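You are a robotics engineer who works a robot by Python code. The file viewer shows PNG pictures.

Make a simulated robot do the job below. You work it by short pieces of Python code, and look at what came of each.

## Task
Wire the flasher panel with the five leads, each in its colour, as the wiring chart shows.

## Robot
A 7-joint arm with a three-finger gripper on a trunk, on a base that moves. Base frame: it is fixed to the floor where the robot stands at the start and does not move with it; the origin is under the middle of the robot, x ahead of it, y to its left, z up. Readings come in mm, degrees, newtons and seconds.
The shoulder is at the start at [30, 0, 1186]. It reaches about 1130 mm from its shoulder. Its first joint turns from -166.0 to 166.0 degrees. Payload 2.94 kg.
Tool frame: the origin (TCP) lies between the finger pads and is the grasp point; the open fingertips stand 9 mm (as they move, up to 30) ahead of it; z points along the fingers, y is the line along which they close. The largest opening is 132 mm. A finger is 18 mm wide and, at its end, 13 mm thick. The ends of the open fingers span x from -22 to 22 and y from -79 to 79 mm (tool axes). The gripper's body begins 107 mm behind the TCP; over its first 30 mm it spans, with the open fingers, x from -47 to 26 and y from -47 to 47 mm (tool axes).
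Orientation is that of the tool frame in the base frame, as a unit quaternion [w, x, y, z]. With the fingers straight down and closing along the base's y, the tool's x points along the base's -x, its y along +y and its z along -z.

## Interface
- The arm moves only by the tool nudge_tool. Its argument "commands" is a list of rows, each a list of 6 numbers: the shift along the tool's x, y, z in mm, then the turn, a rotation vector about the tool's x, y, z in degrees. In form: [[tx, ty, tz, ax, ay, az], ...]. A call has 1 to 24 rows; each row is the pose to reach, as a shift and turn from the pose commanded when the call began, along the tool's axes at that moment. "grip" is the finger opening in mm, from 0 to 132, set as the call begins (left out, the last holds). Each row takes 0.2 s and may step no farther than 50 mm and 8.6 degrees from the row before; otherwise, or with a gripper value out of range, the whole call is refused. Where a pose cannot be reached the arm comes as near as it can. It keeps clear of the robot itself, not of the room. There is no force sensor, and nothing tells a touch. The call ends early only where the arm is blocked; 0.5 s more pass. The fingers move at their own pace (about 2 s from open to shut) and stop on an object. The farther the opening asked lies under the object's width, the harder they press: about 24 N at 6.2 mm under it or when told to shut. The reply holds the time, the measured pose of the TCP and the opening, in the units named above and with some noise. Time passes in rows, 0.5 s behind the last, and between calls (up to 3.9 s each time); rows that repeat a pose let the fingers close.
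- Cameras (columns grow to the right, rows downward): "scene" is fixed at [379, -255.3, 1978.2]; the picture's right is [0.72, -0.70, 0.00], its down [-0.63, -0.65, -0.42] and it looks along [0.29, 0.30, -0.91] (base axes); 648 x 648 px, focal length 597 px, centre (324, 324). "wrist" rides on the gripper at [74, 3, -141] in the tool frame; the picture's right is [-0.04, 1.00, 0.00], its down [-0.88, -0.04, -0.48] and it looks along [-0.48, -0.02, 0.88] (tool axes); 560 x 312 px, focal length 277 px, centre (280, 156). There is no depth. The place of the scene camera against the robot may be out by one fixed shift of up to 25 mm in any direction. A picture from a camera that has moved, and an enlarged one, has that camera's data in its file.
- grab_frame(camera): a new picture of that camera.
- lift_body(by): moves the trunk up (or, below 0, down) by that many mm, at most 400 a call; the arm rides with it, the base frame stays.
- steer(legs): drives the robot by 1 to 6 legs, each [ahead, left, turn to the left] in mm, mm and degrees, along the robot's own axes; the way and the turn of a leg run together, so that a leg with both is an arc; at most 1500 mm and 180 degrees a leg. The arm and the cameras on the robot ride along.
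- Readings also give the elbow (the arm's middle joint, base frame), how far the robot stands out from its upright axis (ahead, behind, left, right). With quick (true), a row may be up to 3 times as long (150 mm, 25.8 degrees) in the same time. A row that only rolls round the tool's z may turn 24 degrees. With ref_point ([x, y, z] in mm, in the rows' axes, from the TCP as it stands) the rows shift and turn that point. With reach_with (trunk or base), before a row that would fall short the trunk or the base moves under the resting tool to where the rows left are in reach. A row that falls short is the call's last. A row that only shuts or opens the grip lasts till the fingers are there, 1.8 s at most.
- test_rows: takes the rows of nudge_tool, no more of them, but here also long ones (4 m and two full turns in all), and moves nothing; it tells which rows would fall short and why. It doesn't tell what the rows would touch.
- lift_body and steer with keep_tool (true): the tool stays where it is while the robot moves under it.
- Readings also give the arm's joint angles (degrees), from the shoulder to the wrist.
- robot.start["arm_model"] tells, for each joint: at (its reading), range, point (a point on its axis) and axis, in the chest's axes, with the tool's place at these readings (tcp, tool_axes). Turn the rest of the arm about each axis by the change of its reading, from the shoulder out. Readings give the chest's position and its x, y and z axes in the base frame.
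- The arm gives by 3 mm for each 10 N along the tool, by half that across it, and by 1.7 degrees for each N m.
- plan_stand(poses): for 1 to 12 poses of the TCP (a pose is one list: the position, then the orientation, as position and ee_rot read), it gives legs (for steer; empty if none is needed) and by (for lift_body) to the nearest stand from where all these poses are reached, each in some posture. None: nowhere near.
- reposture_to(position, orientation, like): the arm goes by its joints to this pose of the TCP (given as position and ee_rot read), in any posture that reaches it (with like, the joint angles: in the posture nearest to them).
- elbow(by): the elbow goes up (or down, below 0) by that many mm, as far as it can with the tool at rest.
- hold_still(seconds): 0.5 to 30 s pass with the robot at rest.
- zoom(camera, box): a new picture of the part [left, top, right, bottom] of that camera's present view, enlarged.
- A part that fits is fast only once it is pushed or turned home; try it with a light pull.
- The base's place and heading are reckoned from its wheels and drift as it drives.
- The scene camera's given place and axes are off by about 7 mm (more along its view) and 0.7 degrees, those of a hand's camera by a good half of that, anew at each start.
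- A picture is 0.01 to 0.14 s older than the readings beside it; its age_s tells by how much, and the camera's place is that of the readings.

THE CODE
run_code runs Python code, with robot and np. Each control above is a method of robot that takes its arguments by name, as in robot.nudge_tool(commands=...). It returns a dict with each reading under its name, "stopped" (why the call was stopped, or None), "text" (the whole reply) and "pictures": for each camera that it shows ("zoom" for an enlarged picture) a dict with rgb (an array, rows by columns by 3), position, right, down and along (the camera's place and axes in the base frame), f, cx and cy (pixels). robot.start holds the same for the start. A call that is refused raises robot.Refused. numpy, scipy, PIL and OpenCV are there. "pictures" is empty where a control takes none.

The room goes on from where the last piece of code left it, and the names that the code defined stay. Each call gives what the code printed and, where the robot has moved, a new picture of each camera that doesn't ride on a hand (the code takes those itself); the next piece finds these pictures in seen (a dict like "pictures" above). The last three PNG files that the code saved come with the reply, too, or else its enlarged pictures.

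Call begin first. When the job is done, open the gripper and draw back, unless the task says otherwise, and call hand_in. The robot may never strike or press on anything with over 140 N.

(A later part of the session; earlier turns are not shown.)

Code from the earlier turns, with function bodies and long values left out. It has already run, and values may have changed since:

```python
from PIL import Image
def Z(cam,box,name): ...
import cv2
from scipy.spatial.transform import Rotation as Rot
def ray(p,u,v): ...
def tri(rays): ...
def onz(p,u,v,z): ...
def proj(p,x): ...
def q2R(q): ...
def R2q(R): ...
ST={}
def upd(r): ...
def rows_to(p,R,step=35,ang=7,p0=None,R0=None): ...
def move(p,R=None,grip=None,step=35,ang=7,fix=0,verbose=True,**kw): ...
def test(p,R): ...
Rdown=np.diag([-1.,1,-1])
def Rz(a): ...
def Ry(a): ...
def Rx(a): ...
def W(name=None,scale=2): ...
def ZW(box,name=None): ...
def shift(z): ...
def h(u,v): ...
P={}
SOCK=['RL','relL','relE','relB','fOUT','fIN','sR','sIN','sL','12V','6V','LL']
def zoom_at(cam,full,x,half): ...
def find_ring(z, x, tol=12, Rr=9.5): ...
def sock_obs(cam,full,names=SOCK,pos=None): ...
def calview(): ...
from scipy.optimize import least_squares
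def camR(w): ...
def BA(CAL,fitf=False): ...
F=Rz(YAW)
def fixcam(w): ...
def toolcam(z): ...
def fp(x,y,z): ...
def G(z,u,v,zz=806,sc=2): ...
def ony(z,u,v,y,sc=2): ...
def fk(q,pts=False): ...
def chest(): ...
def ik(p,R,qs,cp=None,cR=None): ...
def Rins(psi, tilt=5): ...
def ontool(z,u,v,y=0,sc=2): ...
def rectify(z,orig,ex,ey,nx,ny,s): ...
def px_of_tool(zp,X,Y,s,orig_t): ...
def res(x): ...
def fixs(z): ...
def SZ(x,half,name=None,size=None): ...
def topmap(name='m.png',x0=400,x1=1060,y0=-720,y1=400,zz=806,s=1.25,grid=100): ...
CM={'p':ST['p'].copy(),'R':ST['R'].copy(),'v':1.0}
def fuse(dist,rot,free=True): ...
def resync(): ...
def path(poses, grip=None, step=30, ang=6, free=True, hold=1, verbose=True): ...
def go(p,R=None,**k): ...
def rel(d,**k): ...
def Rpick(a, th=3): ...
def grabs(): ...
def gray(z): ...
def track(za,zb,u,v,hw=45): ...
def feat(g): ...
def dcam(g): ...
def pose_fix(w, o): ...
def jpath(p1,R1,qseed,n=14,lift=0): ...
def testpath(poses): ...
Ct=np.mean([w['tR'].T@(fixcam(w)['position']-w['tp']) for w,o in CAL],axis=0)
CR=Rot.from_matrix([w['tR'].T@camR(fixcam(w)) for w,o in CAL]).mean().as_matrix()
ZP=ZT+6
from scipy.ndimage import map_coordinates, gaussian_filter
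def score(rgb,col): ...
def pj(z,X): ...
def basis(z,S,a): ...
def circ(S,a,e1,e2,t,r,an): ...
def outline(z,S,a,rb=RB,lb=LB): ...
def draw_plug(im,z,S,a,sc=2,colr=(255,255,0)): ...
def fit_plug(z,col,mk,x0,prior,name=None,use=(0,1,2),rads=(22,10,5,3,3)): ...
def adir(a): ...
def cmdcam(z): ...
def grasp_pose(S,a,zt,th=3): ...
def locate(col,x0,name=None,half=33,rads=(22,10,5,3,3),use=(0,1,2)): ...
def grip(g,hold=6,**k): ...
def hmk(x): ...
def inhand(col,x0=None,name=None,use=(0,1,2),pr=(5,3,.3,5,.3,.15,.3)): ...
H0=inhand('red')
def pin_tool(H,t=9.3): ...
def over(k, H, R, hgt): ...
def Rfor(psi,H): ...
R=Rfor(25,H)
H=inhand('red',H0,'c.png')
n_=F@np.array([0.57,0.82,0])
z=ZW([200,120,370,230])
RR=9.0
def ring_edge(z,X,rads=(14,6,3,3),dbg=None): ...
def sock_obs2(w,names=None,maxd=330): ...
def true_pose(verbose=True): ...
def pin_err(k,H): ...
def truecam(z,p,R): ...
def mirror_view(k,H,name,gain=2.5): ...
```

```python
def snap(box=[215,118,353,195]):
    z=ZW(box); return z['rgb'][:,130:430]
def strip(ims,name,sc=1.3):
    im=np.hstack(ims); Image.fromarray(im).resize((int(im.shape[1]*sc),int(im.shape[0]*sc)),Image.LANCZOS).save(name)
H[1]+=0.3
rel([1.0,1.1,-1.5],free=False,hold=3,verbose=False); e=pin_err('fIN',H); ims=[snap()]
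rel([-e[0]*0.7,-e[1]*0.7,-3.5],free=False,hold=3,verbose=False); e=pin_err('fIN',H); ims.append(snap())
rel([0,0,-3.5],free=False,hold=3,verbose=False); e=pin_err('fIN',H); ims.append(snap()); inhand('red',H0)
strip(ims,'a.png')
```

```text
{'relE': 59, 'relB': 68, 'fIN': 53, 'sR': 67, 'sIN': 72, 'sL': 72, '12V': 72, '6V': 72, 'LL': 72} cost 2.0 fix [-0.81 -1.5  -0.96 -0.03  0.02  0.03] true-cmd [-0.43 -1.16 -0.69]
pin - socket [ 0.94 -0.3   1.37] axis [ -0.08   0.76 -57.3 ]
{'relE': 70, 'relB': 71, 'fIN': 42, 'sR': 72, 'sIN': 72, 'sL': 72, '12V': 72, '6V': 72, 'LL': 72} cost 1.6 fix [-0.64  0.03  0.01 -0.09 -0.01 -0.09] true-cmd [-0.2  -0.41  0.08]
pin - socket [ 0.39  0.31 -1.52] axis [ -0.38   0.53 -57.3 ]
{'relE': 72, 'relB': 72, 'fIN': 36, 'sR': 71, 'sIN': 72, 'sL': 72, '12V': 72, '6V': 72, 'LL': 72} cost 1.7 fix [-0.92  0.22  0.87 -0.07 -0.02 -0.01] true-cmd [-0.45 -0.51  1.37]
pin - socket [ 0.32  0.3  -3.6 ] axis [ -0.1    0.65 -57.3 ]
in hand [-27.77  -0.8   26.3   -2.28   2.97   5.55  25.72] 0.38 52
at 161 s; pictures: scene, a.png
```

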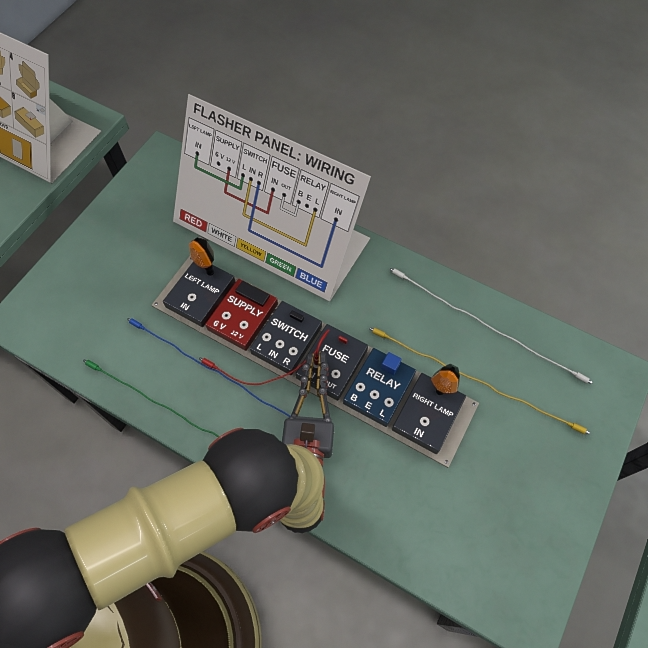

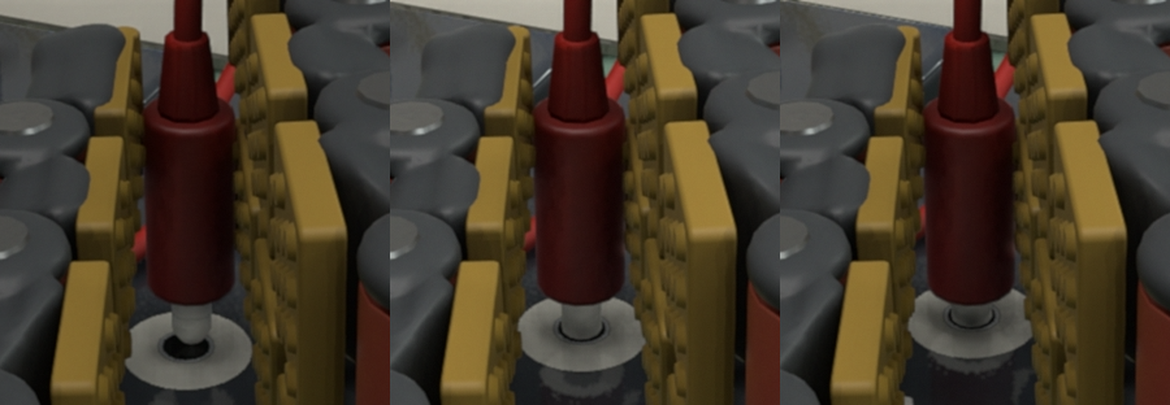

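```python
ims=[]
def depth(k,col,Href):
    Hn=inhand(col,Href); Hn[2]=Href[2]; p,R,o=true_pose(False); S=p+R@hmk(Hn)[0]; e=F.T@(S-P[k]); lag=F.T@(p-CM['p'])
    print('shoulder - socket',e,'lag',lag,'turn',Rot.from_matrix(CM['R'].T@R).as_rotvec(degrees=True),'o',ST['o']); return e,lag,Hn
for i in range(4):
    rel([0,0,-2],free=False,hold=3,verbose=False); e,lag,Hn=depth('fIN','red',H); ims.append(snap())
    if e[2]<0.3 or abs(Hn[0]-H[0])>1.5: break
strip(ims,'a.png',1.1)
```

```text
in hand [-27.82  -0.83  26.3   -2.41   2.93   5.55  25.74] 0.44 52
shoulder - socket [0.12 0.5  4.67] lag [-0.64 -0.61  2.19] turn [-0.43  0.37 -0.11] o 11.9
in hand [-27.78  -0.8   26.29  -2.41   2.93   5.54  25.83] 0.38 53
shoulder - socket [0.16 0.49 1.91] lag [-0.59 -0.58  1.43] turn [-0.43  0.3  -0.13] o 11.9
in hand [-27.75  -0.79  26.29  -2.37   2.92   5.56  25.81] 0.5 53
shoulder - socket [0.18 0.46 0.48] lag [-0.59 -0.6   1.96] turn [-0.41  0.34 -0.16] o 11.9
in hand [-27.76  -0.86  26.28  -2.57   2.92   5.54  25.9 ] 0.29 53
shoulder - socket [ 0.25  0.48 -0.24] lag [-0.58 -0.7   3.15] turn [-0.36  0.55 -0.17] o 11.9
at 164 s; pictures: scene, a.png
```

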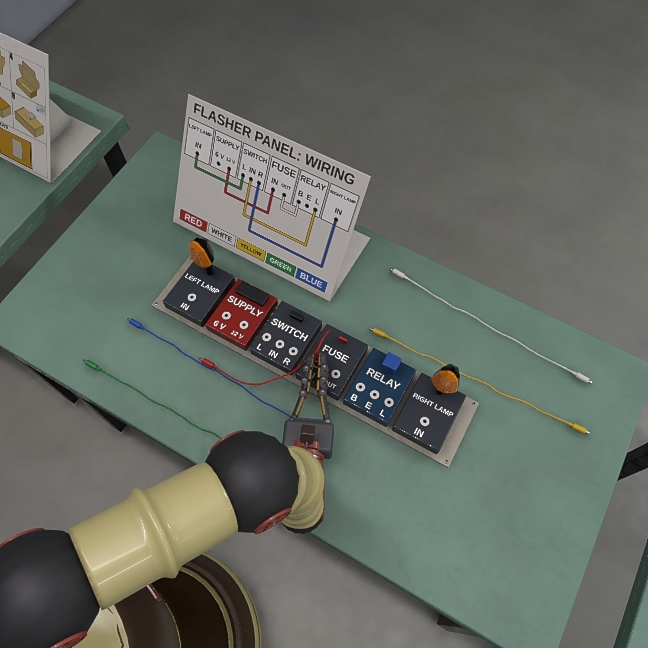

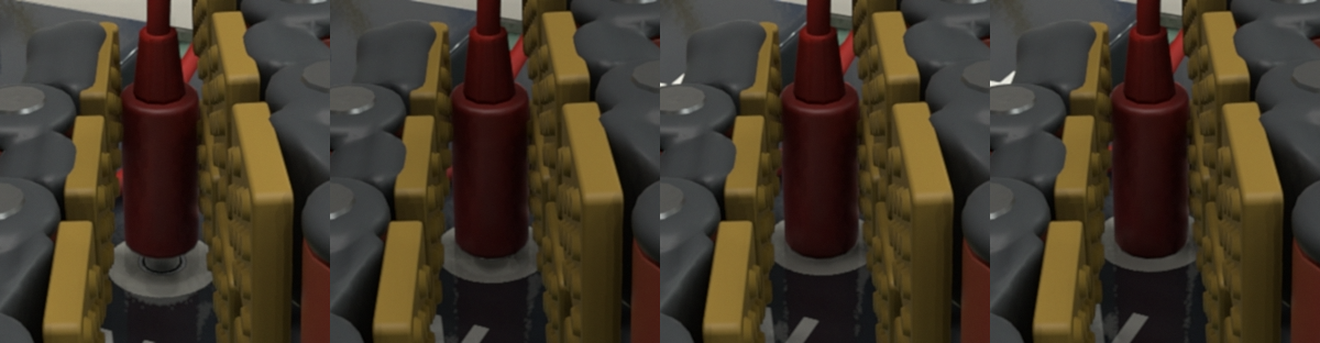

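```python
for dz in (-1.5,3.0,1.5,1.0):
    rel([0,0,dz],free=False,hold=3,verbose=False); print(dz); e,lag,Hn=depth('fIN','red',H)
ims=[snap()]; strip(ims,'a.png')
```

```text
-1.5
in hand [-27.78  -0.92  26.27  -2.61   2.9    5.56  25.99] 0.4 53
shoulder - socket [ 0.46  0.52 -0.34] lag [-0.37 -0.74  4.55] turn [-0.34  0.62 -0.15] o 11.9
3.0
in hand [-27.77  -0.93  26.28  -2.73   2.91   5.53  25.87] 0.45 53
shoulder - socket [ 0.43  0.57 -0.34] lag [-0.29 -0.58  1.66] turn [-0.47  0.33 -0.17] o 11.9
1.5
in hand [-27.78  -1.05  26.29  -3.27   2.93   5.5   25.87] 0.6 53
shoulder - socket [ 0.32  0.67 -0.36] lag [-0.24 -0.56  0.25] turn [-0.48  0.1  -0.12] o 11.9
1.0
in hand [-27.69  -0.82  26.29  -2.45   2.95   5.57  25.78] 0.53 53
shoulder - socket [ 0.34  0.46 -0.26] lag [-0.25 -0.51 -0.67] turn [-0.5  -0.07 -0.12] o 11.9
at 168 s; pictures: scene, a.png
```

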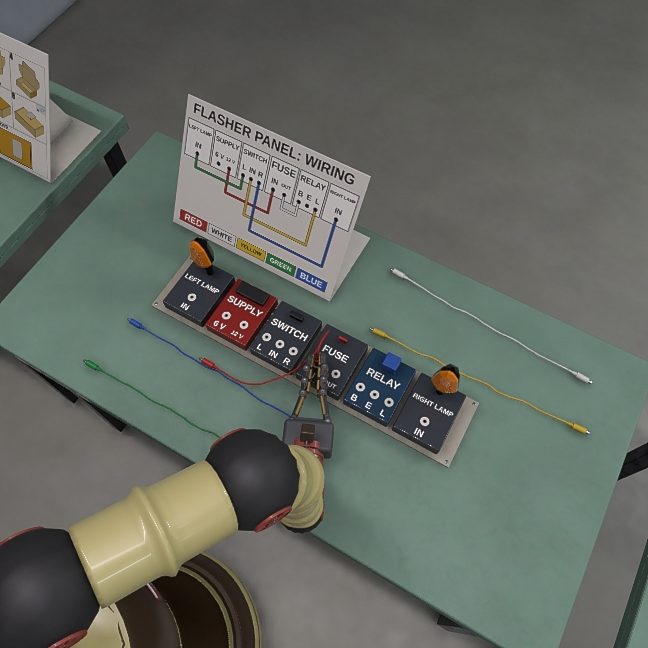

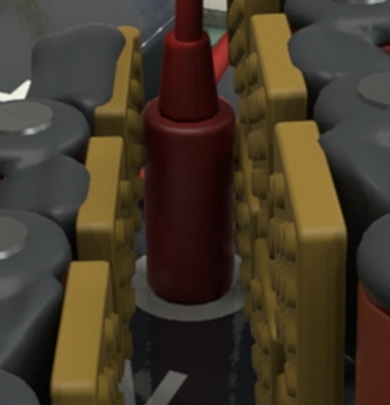

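```python
for dz in (1.0,-5.0,3.2):
    rel([0,0,dz],free=False,hold=3,verbose=False); print(dz); e,lag,Hn=depth('fIN','red',H)
grip(20)
go(CM['p']-CM['R'][:,2]*25+[0,0,6],step=8,free=False)
go(CM['p']-CM['R'][:,2]*30+[0,0,30],step=15)
w=W('a.png'); z=SZ(fp(660,-30,840),100,'b.png',900)
```

```text
1.0
in hand [-27.7   -0.74  26.29  -2.11   2.93   5.57  25.84] 0.38 53
shoulder - socket [ 0.3   0.43 -0.24] lag [-0.17 -0.41 -1.51] turn [-0.5  -0.38 -0.1 ] o 11.9
-5.0
in hand [-27.69  -0.79  26.28  -2.29   2.92   5.55  25.91] 0.37 53
shoulder - socket [ 0.24  0.46 -0.22] lag [-0.61 -0.61  3.13] turn [-0.39  0.48 -0.22] o 11.9
3.2
in hand [-27.71  -0.75  26.28  -2.17   2.92   5.57  25.85] 0.4 53
shoulder - socket [ 0.28  0.44 -0.24] lag [-0.36 -0.53  0.12] turn [-0.41  0.04 -0.12] o 11.9
at [ 673.31 -111.36  863.  ] err [ 0.72  0.06 -0.39] 0.53 o 19.7 j [12.0, 52.4, 42.1, 83.9, 127.1, 86.4, -0.5]
at [ 652.64 -121.9   872.4 ] err [2.68 0.06 1.76] 0.52 o 20.0 j [14.5, 50.5, 43.2, 86.1, 124.7, 87.2, -1.6]
at [ 624.26 -135.3   901.7 ] err [ 1.47 -0.7  -0.43] 0.34 o 20.0 j [18.0, 45.3, 44.2, 91.2, 121.3, 87.7, -2.4]
at 175 s; pictures: scene, a.png, b.png
```

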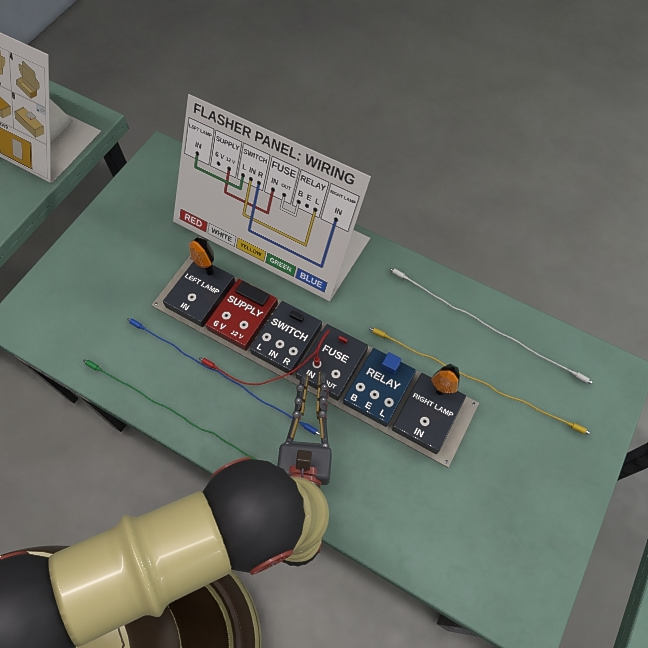

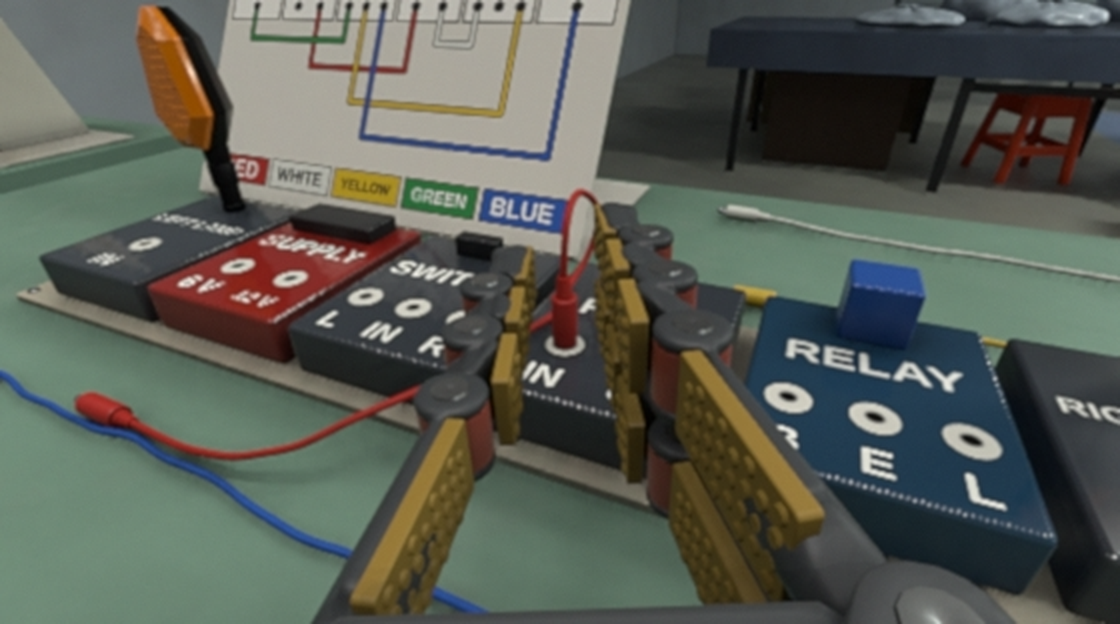

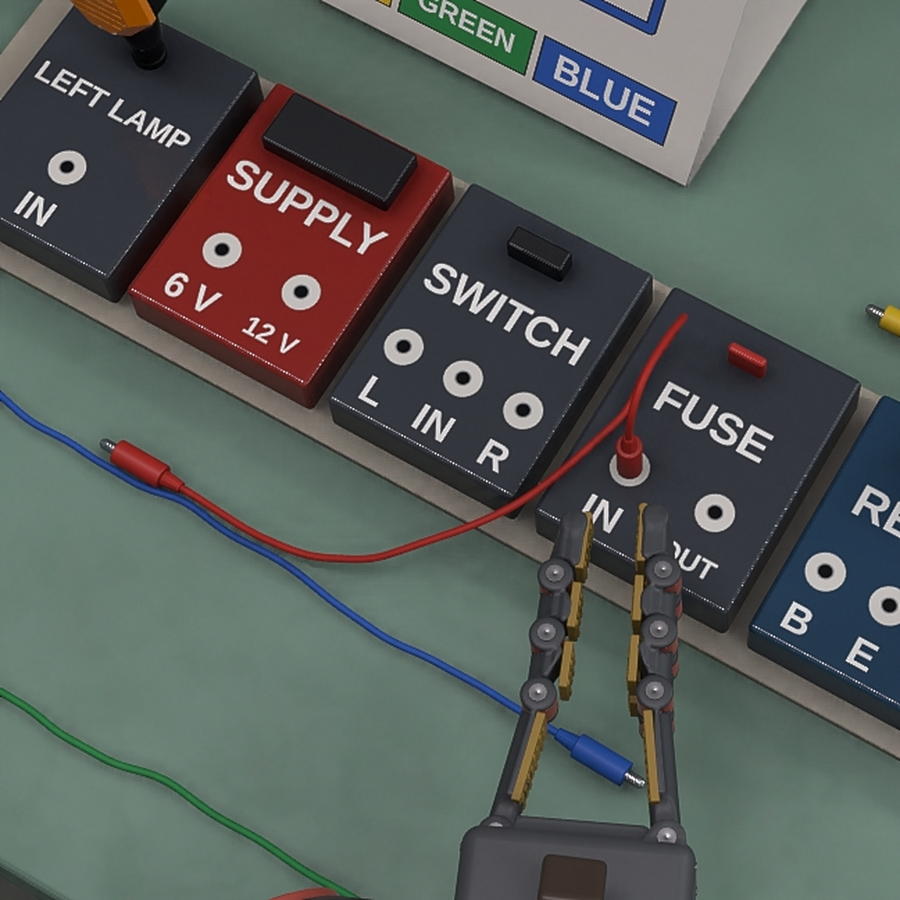

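```python
rel([-20,0,60])
R=Rpick(-90,0); ps,qb=jpath(fp(560,-60,980),R,[0,30,15,100,0,30,70]); path(ps)
path([(fp(560,60,980),F@Rdown),(fp(600,175,940),Rpick(90,0))],grip=3)
topmap('m.png',x0=420,x1=800,y0=-250,y1=350,s=2)
w=W('a.png')
```

```text
at [ 602.46 -132.91  961.9 ] err [-0.97  1.99 -0.05] 0.39 o 19.5 j [19.4, 35.8, 44.5, 99.5, 119.9, 87.1, -1.6]
at [559.84 -60.72 980.5 ] err [-0.16 -0.72  0.5 ] 0.18 o 20.1 j [-10.6, 17.9, 25.3, 101.0, -0.2, 35.6, 84.6]
at [601.36 174.87 940.5 ] err [ 1.36 -0.13  0.5 ] 0.5 o 3.9 j [-33.9, 27.7, 25.1, 89.4, 0.2, 37.2, -72.8]
at 192 s; pictures: scene, m.png, a.png
```

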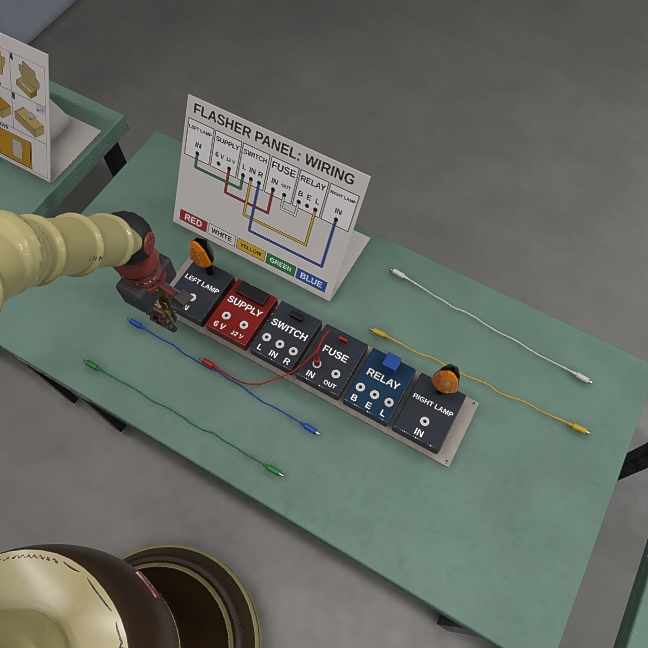

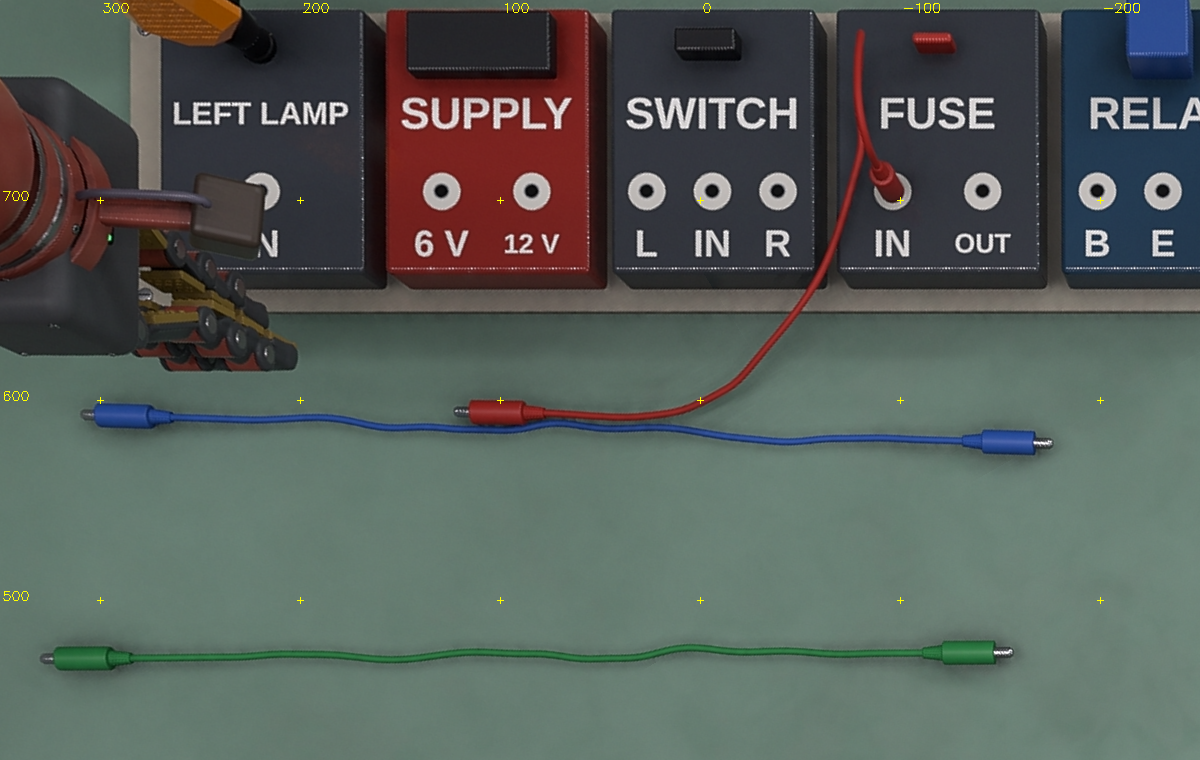

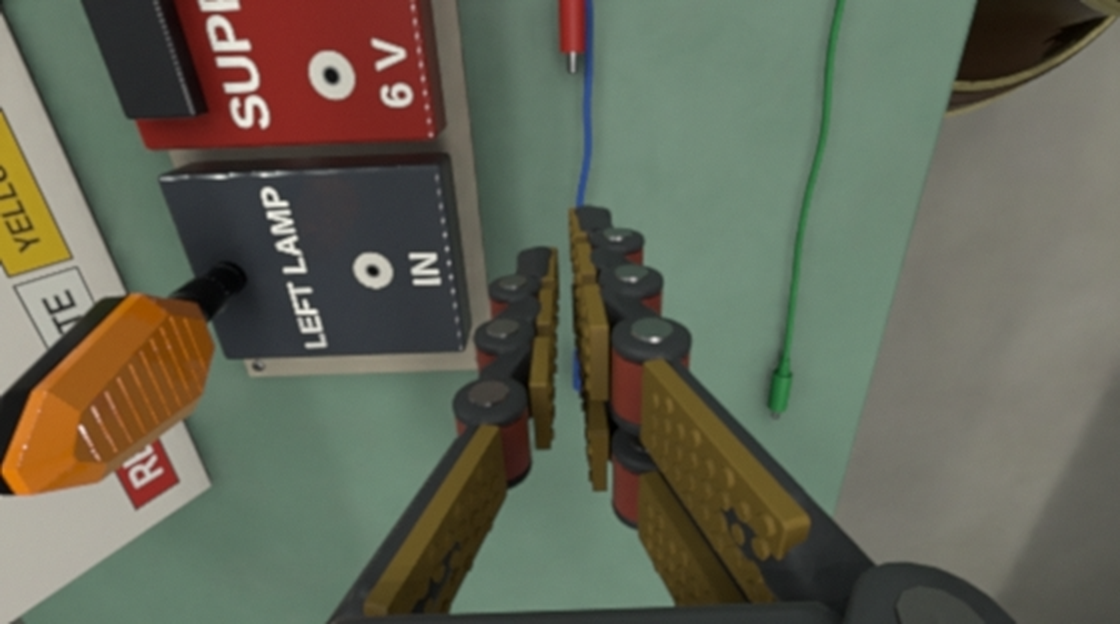

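```python
def settle_z(zt):
    # bring the true TCP height (by the sockets) to zt
    p,R,o=true_pose(False); dz=p[2]-CM['p'][2]; q=CM['p'].copy(); q[2]=zt-dz; return go(q,hold=3,free=False)
go(fp(587,158,845),Rpick(90,0),grip=14)
go(fp(587,158,834),hold=3); settle_z(829.6); w=W('a.png')
rel([-52,0,0],step=8,free=False)
rel([3,0,0],free=False); rel([0,0,50])
topmap('m.png',x0=420,x1=800,y0=-250,y1=350,s=2)
```

```text
at [587.8  156.21 849.2 ] err [ 0.8  -1.79  4.2 ] 0.27 o 13.6 j [-32.6, 33.9, 29.4, 88.2, 0.2, 28.2, -73.6]
at [586.4  158.18 834.9 ] err [-0.6   0.18  0.9 ] 0.19 o 13.6 j [-32.8, 35.2, 29.8, 87.5, 0.2, 27.3, -73.5]
at [586.78 158.8  829.4 ] err [-0.02  0.74  0.11] 0.07 o 13.6 j [-32.8, 35.8, 30.0, 87.1, 0.2, 26.9, -73.5]
at [534.7  159.49 827.9 ] err [-0.11  1.43 -1.39] 0.13 o 13.9 j [-34.6, 30.6, 33.3, 94.1, 0.2, 21.6, -71.6]
at [535.86 159.88 828.2 ] err [-1.95  1.82 -1.09] 0.24 o 13.5 j [-34.4, 31.0, 33.0, 93.6, 0.4, 22.2, -72.0]
at [537.89 159.7  879.1 ] err [ 0.08  1.65 -0.19] 0.18 o 13.5 j [-34.4, 25.7, 31.3, 96.3, 0.2, 26.4, -71.9]
at 198 s; pictures: scene, a.png, m.png
```

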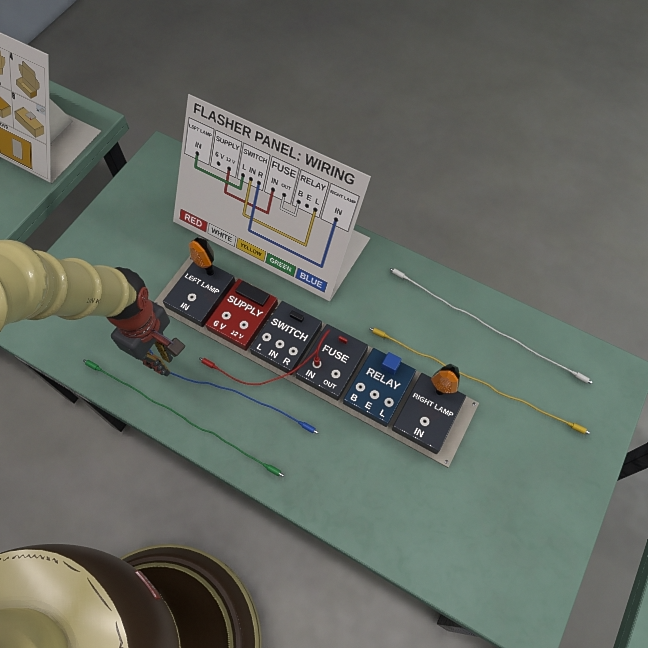

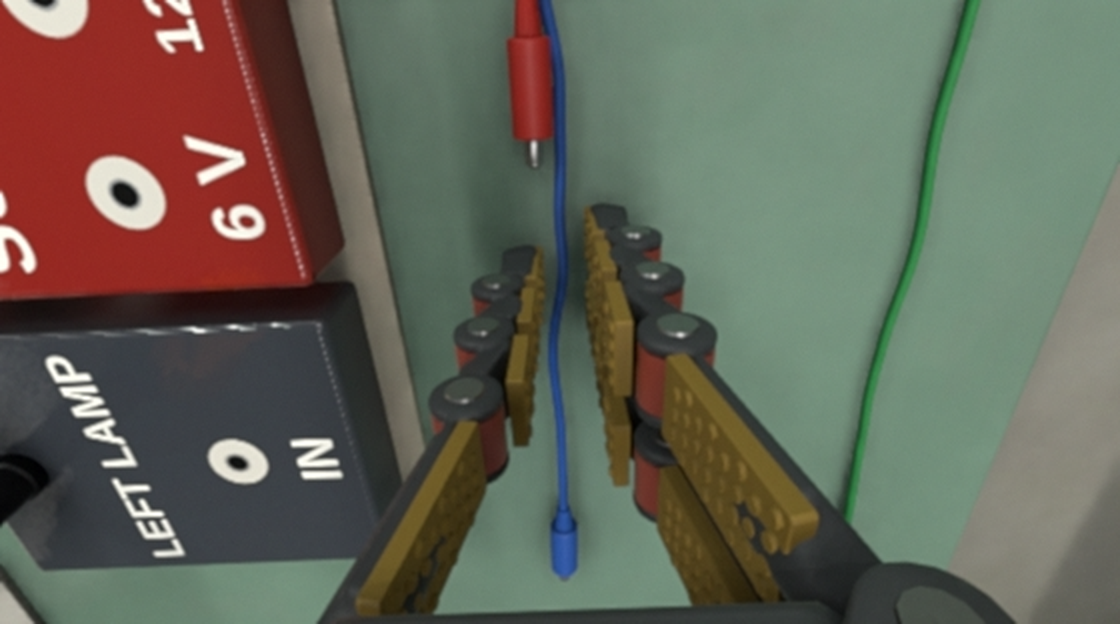

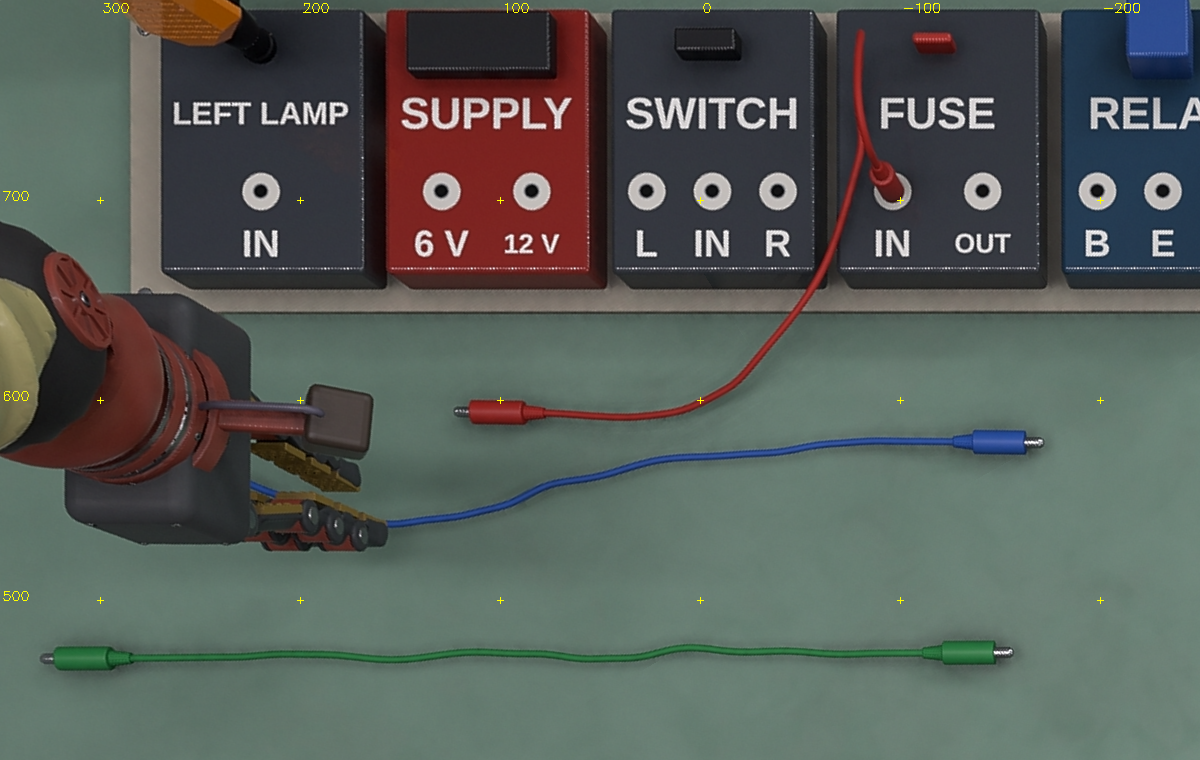

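```python
def sync(verbose=False):
    p,R,o=true_pose(verbose)
    if len(o)>=2:
        d=p-CM['p']; CM['p']=p; CM['v']=0.1; CM['R']=Rot.from_matrix([CM['R'],R]).mean().as_matrix(); return d
    return None
def approach(col,x,op=22,zh=868,name='a.png'):
    go(*grasp_pose(fp(x[0],x[1],ZP),x[2],zh),grip=op,hold=3); sync()
    return locate(col,x,name,half=39,rads=(35,14,6,3,3))
def descend(col,x,name='a.png',zf=829.9):
    go(*grasp_pose(fp(x[0],x[1],ZP),x[2],845),hold=3,step=15,verbose=False); sync(); x=locate(col,x,rads=(14,6,3,3))
    go(*grasp_pose(fp(x[0],x[1],ZP),x[2],834),hold=3,step=8,verbose=False); d=sync(); x=locate(col,x,rads=(10,5,3,3))
    go(*grasp_pose(fp(x[0],x[1],ZP),x[2],zf),hold=3,free=False,verbose=False); d=sync(); print('sync',d,F.T@CM['p']); x=locate(col,x,name,rads=(8,4,3,3))
    return x
x=approach('red',[594.5,114,90]); x=descend('red',x); w=W('b.png')
```

```text
at [593.94  86.41 868.9 ] err [-0.56  0.77  0.9 ] 0.2 o 21.6 j [-24.2, 30.2, 30.4, 90.5, 6.4, 28.2, -87.5]
red [594.04 114.2   89.2    5.86  25.61] 0.2 53 in tool [-25.13  -0.7   65.06] [-1.   -0.01  0.05]
red [594.21 113.96  88.89   5.89  25.45] 0.24 53 in tool [-26.47   0.28  40.42] [-1.   -0.01  0.05]
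red [594.21 113.92  89.02   5.87  25.53] 0.24 53 in tool [-26.15  -0.17  29.51] [-1.    0.    0.05]
sync [ 0.1  -0.47  0.26] [593.69  85.08 830.16]
red [594.19 113.95  89.06   5.86  25.54] 0.25 53 in tool [-27.55   0.03  26.51] [-1.    0.    0.05]
at 203 s; pictures: scene, a.png, b.png
```

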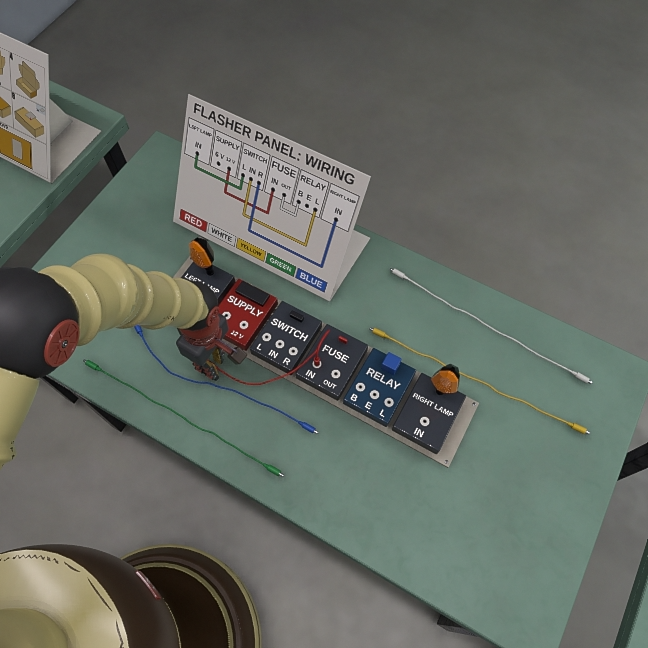

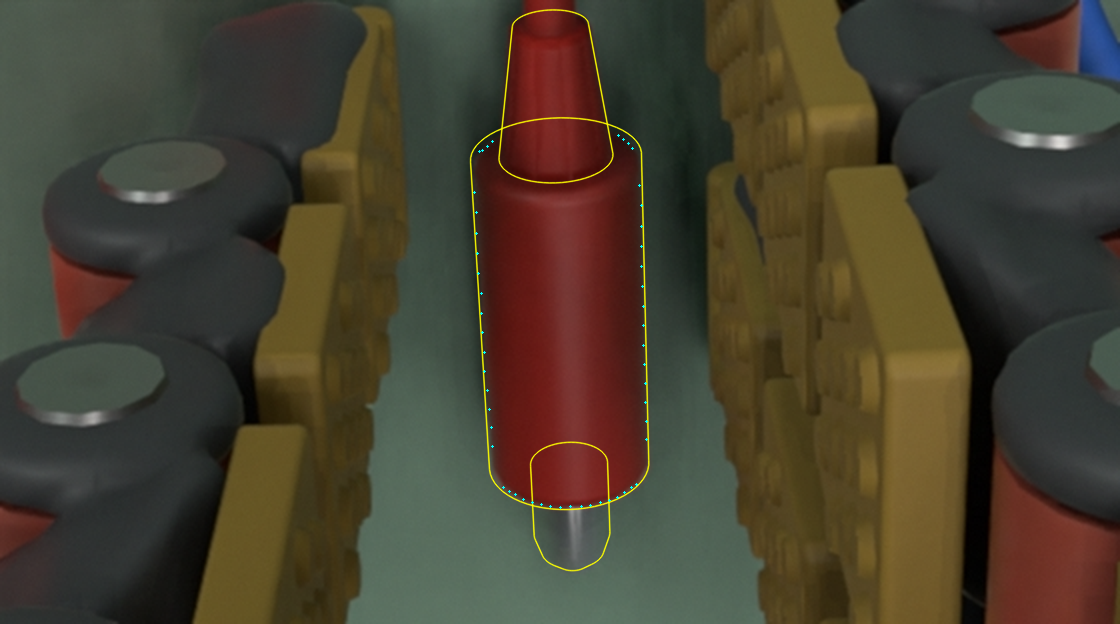

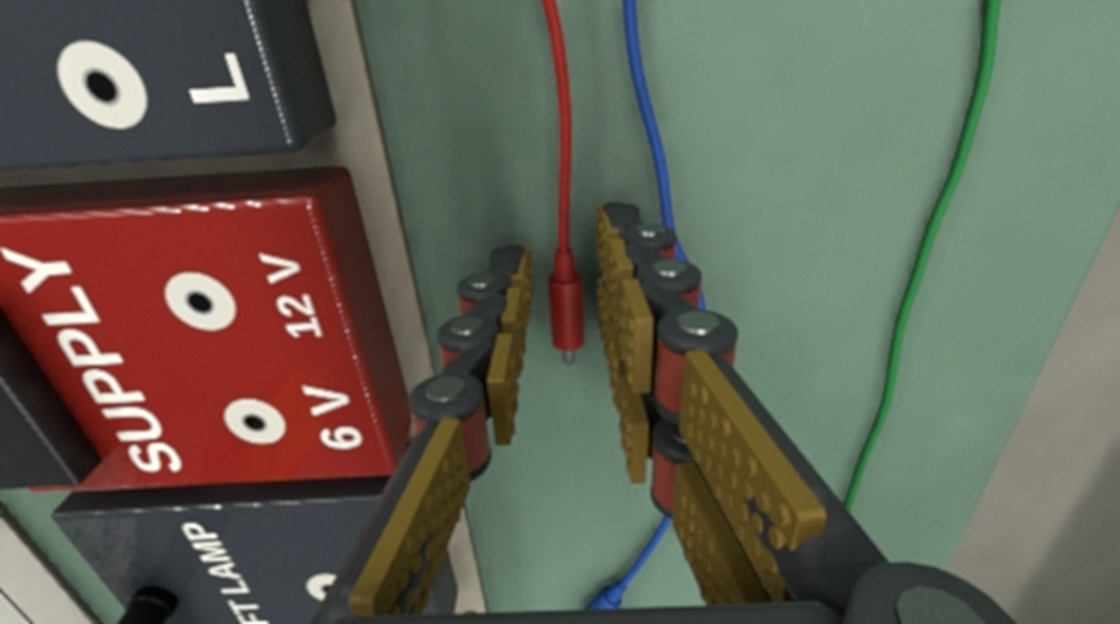

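```python
XS=-26.3
go(CM['p']+adir(x[2])*1.2+[0,0,-0.3],hold=3,free=False,verbose=False); x=locate('red',x,rads=(8,4,3,3)); zin=(CM['R'].T@(fp(x[0],x[1],ZP)-CM['p']))[2]
grip(6); rel([0,0,15],step=8,free=False)
H0=inhand('red',np.array([-27.3,0,zin,0,3,5.7,25.7]))
rel([10,0,70],step=15)
R=Rins(-25,3); p=P['12V']+[0,0,120]-R[:,2]*26
ps,qb=jpath(p,R,[-40,50,25,100,-125,85,0],lift=10); print(qb); print(testpath(ps))
for p_,R_ in ps[::3]: print(F.T@p_,F.T@R_[:,2],F.T@(p_-268*R_[:,2]))
path(ps,step=20,ang=4)
H=inhand('red',H0,'a.png'); w=W('b.png'); z=SZ(fp(690,0,880),90,'c.png',900)
```

```text
red [594.31 113.9   89.18   5.84  25.48] 0.19 53 in tool [-26.31  -0.1   26.15] [-1.    0.    0.05]
at [594.7   85.46 829.6 ] err [ 0.99 -0.82 -0.26] 0.36 o 11.9 j [-24.3, 34.2, 31.4, 88.0, 7.1, 26.0, -87.2]
at [593.71  85.65 844.1 ] err [ 0.   -0.63 -0.76] 0.36 o 11.9 j [-24.3, 32.6, 31.1, 89.0, 6.8, 26.9, -86.9]
in hand [-26.49  -0.82  26.14  -2.17   2.97   5.52  25.84] 0.29 51
at [604.65  86.   914.4 ] err [ 0.94 -0.28 -0.46] 0.36 o 11.9 j [-24.0, 27.1, 28.3, 90.5, 5.5, 33.7, -85.7]
[ -43.35   54.35   15.    110.56 -127.89   87.02    0.13]
every row is in reach
[608.72  86.12 919.93] [-0.09 -0.06 -0.99] [ 634.12  102.24 1186.24]
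[623.11  85.85 934.37] [-0.21 -0.47 -0.86] [ 678.73  211.28 1164.59]
[637.5   85.58 945.4 ] [-0.02 -0.8  -0.59] [ 641.84  301.15 1104.57]
[651.89  85.3  952.07] [ 0.4  -0.87 -0.31] [ 546.03  317.31 1034.48]
[666.28  85.03 955.32] [ 0.81 -0.58 -0.1 ] [449.63 240.6  981.58]
at [672.28  85.06 956.2 ] err [1.2  0.12 0.15] 0.32 o 11.9 j [-43.6, 37.4, 45.0, 92.0, -127.3, 83.9, -4.6]
in hand [-26.28  -0.6   26.15  -1.57   2.99   5.62  25.55] 0.31 52
at 218 s; pictures: scene, a.png, b.png, c.png
```

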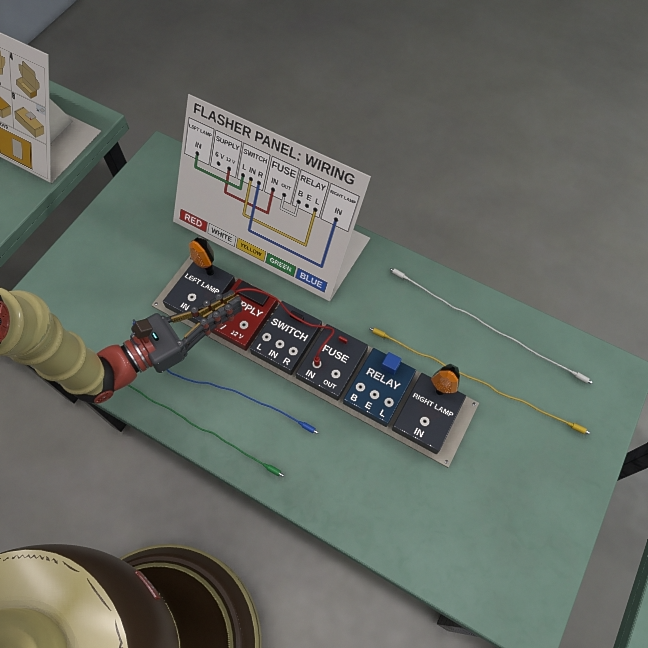

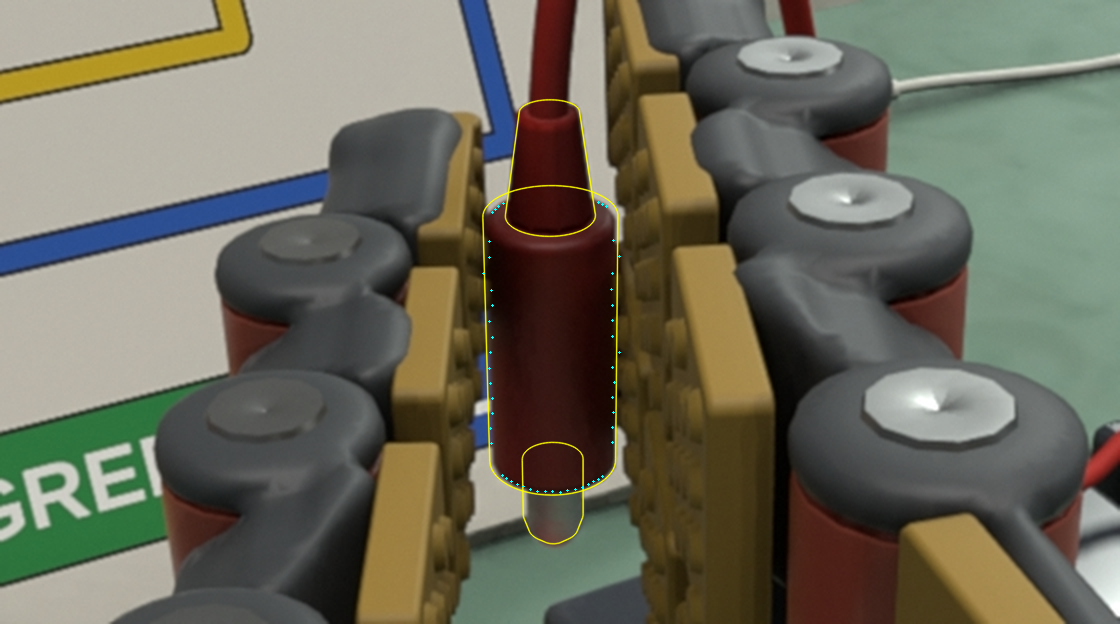

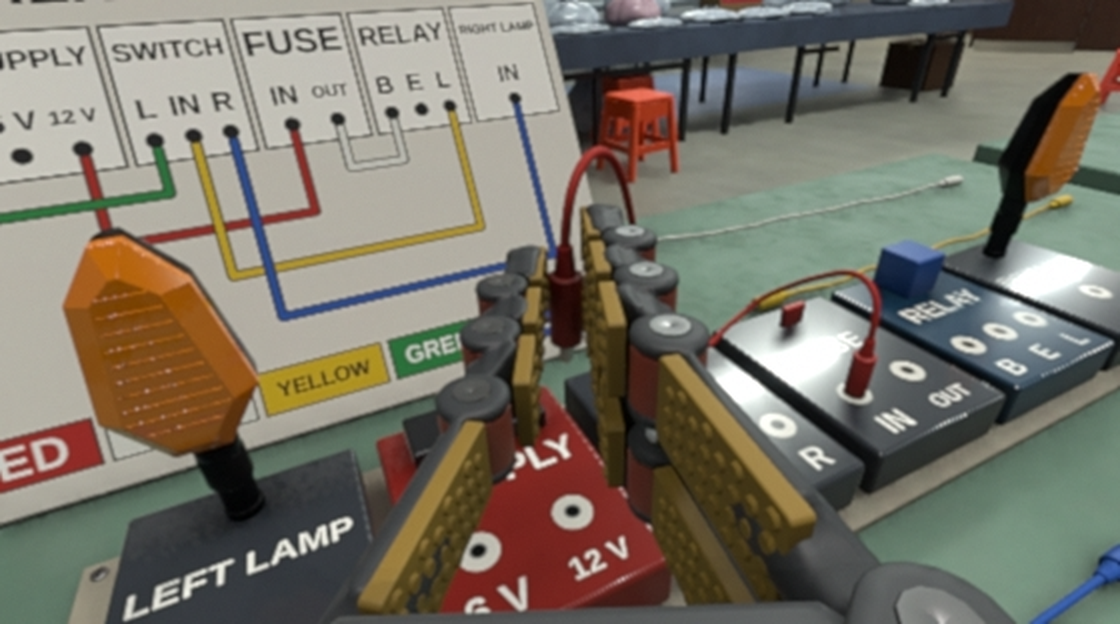

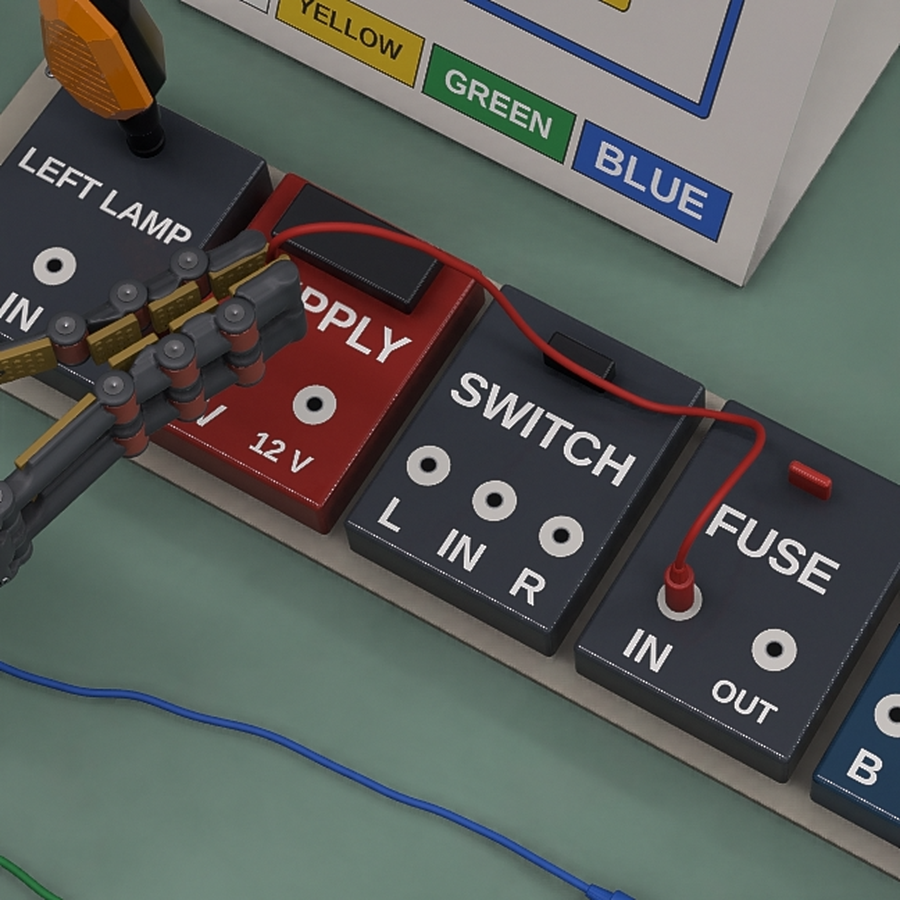

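```python
H=H0.copy(); H[0]=-26.35; H[1]=-0.5; H[3]=-1.4
R=Rfor(-25,H)
go(over('12V',H,R,25),R,step=12); go(over('12V',H,R,5),R,step=8,hold=3)
e=pin_err('12V',H); rel([-e[0],-e[1],2.5-e[2]],free=False,hold=3,verbose=False); e=pin_err('12V',H)
mirror_view('12V',H,'a.png',gain=1.6); w=W('b.png'); z=SZ(fp(690,0,860),80,'c.png',800)
```

```text
at [672.39  82.22 896.8 ] err [ 0.13 -2.36  0.14] 0.17 o 11.9 j [-43.2, 45.3, 45.9, 85.9, -128.1, 85.4, -3.3]
at [671.67  84.4  876.8 ] err [-0.59 -0.18  0.14] 0.31 o 11.9 j [-43.5, 48.2, 45.9, 83.6, -127.8, 85.7, -2.9]
{'relL': 44, 'relE': 72, 'relB': 71, 'fOUT': 72, 'fIN': 55, 'sR': 72, 'sIN': 72, '12V': 54, 'LL': 64} cost 3.1 fix [-1.57  1.    0.35 -0.05 -0.01 -0.02] true-cmd [-1.91  1.68 -0.15]
pin - socket [-2.09  1.76  4.85] axis [ -0.06   0.08 -57.3 ]
{'relE': 71, 'relB': 72, 'fOUT': 72, 'fIN': 55, 'sR': 72, 'sIN': 72, '12V': 55, '6V': 31, 'LL': 68} cost 1.9 fix [-0.93  0.28  0.   -0.01  0.   -0.09] true-cmd [-1.44  0.7  -0.01]
pin - socket [ 0.44 -0.99  2.63] axis [ -0.11   0.07 -57.3 ]
{'relE': 72, 'relB': 72, 'fOUT': 72, 'fIN': 55, 'sR': 72, 'sIN': 72, '12V': 55, '6V': 31, 'LL': 67} cost 1.9 fix [-0.93  0.26  0.01 -0.01  0.01 -0.08] true-cmd [-1.45  0.7  -0.  ]
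at 222 s; pictures: scene, a.png, b.png, c.png
```

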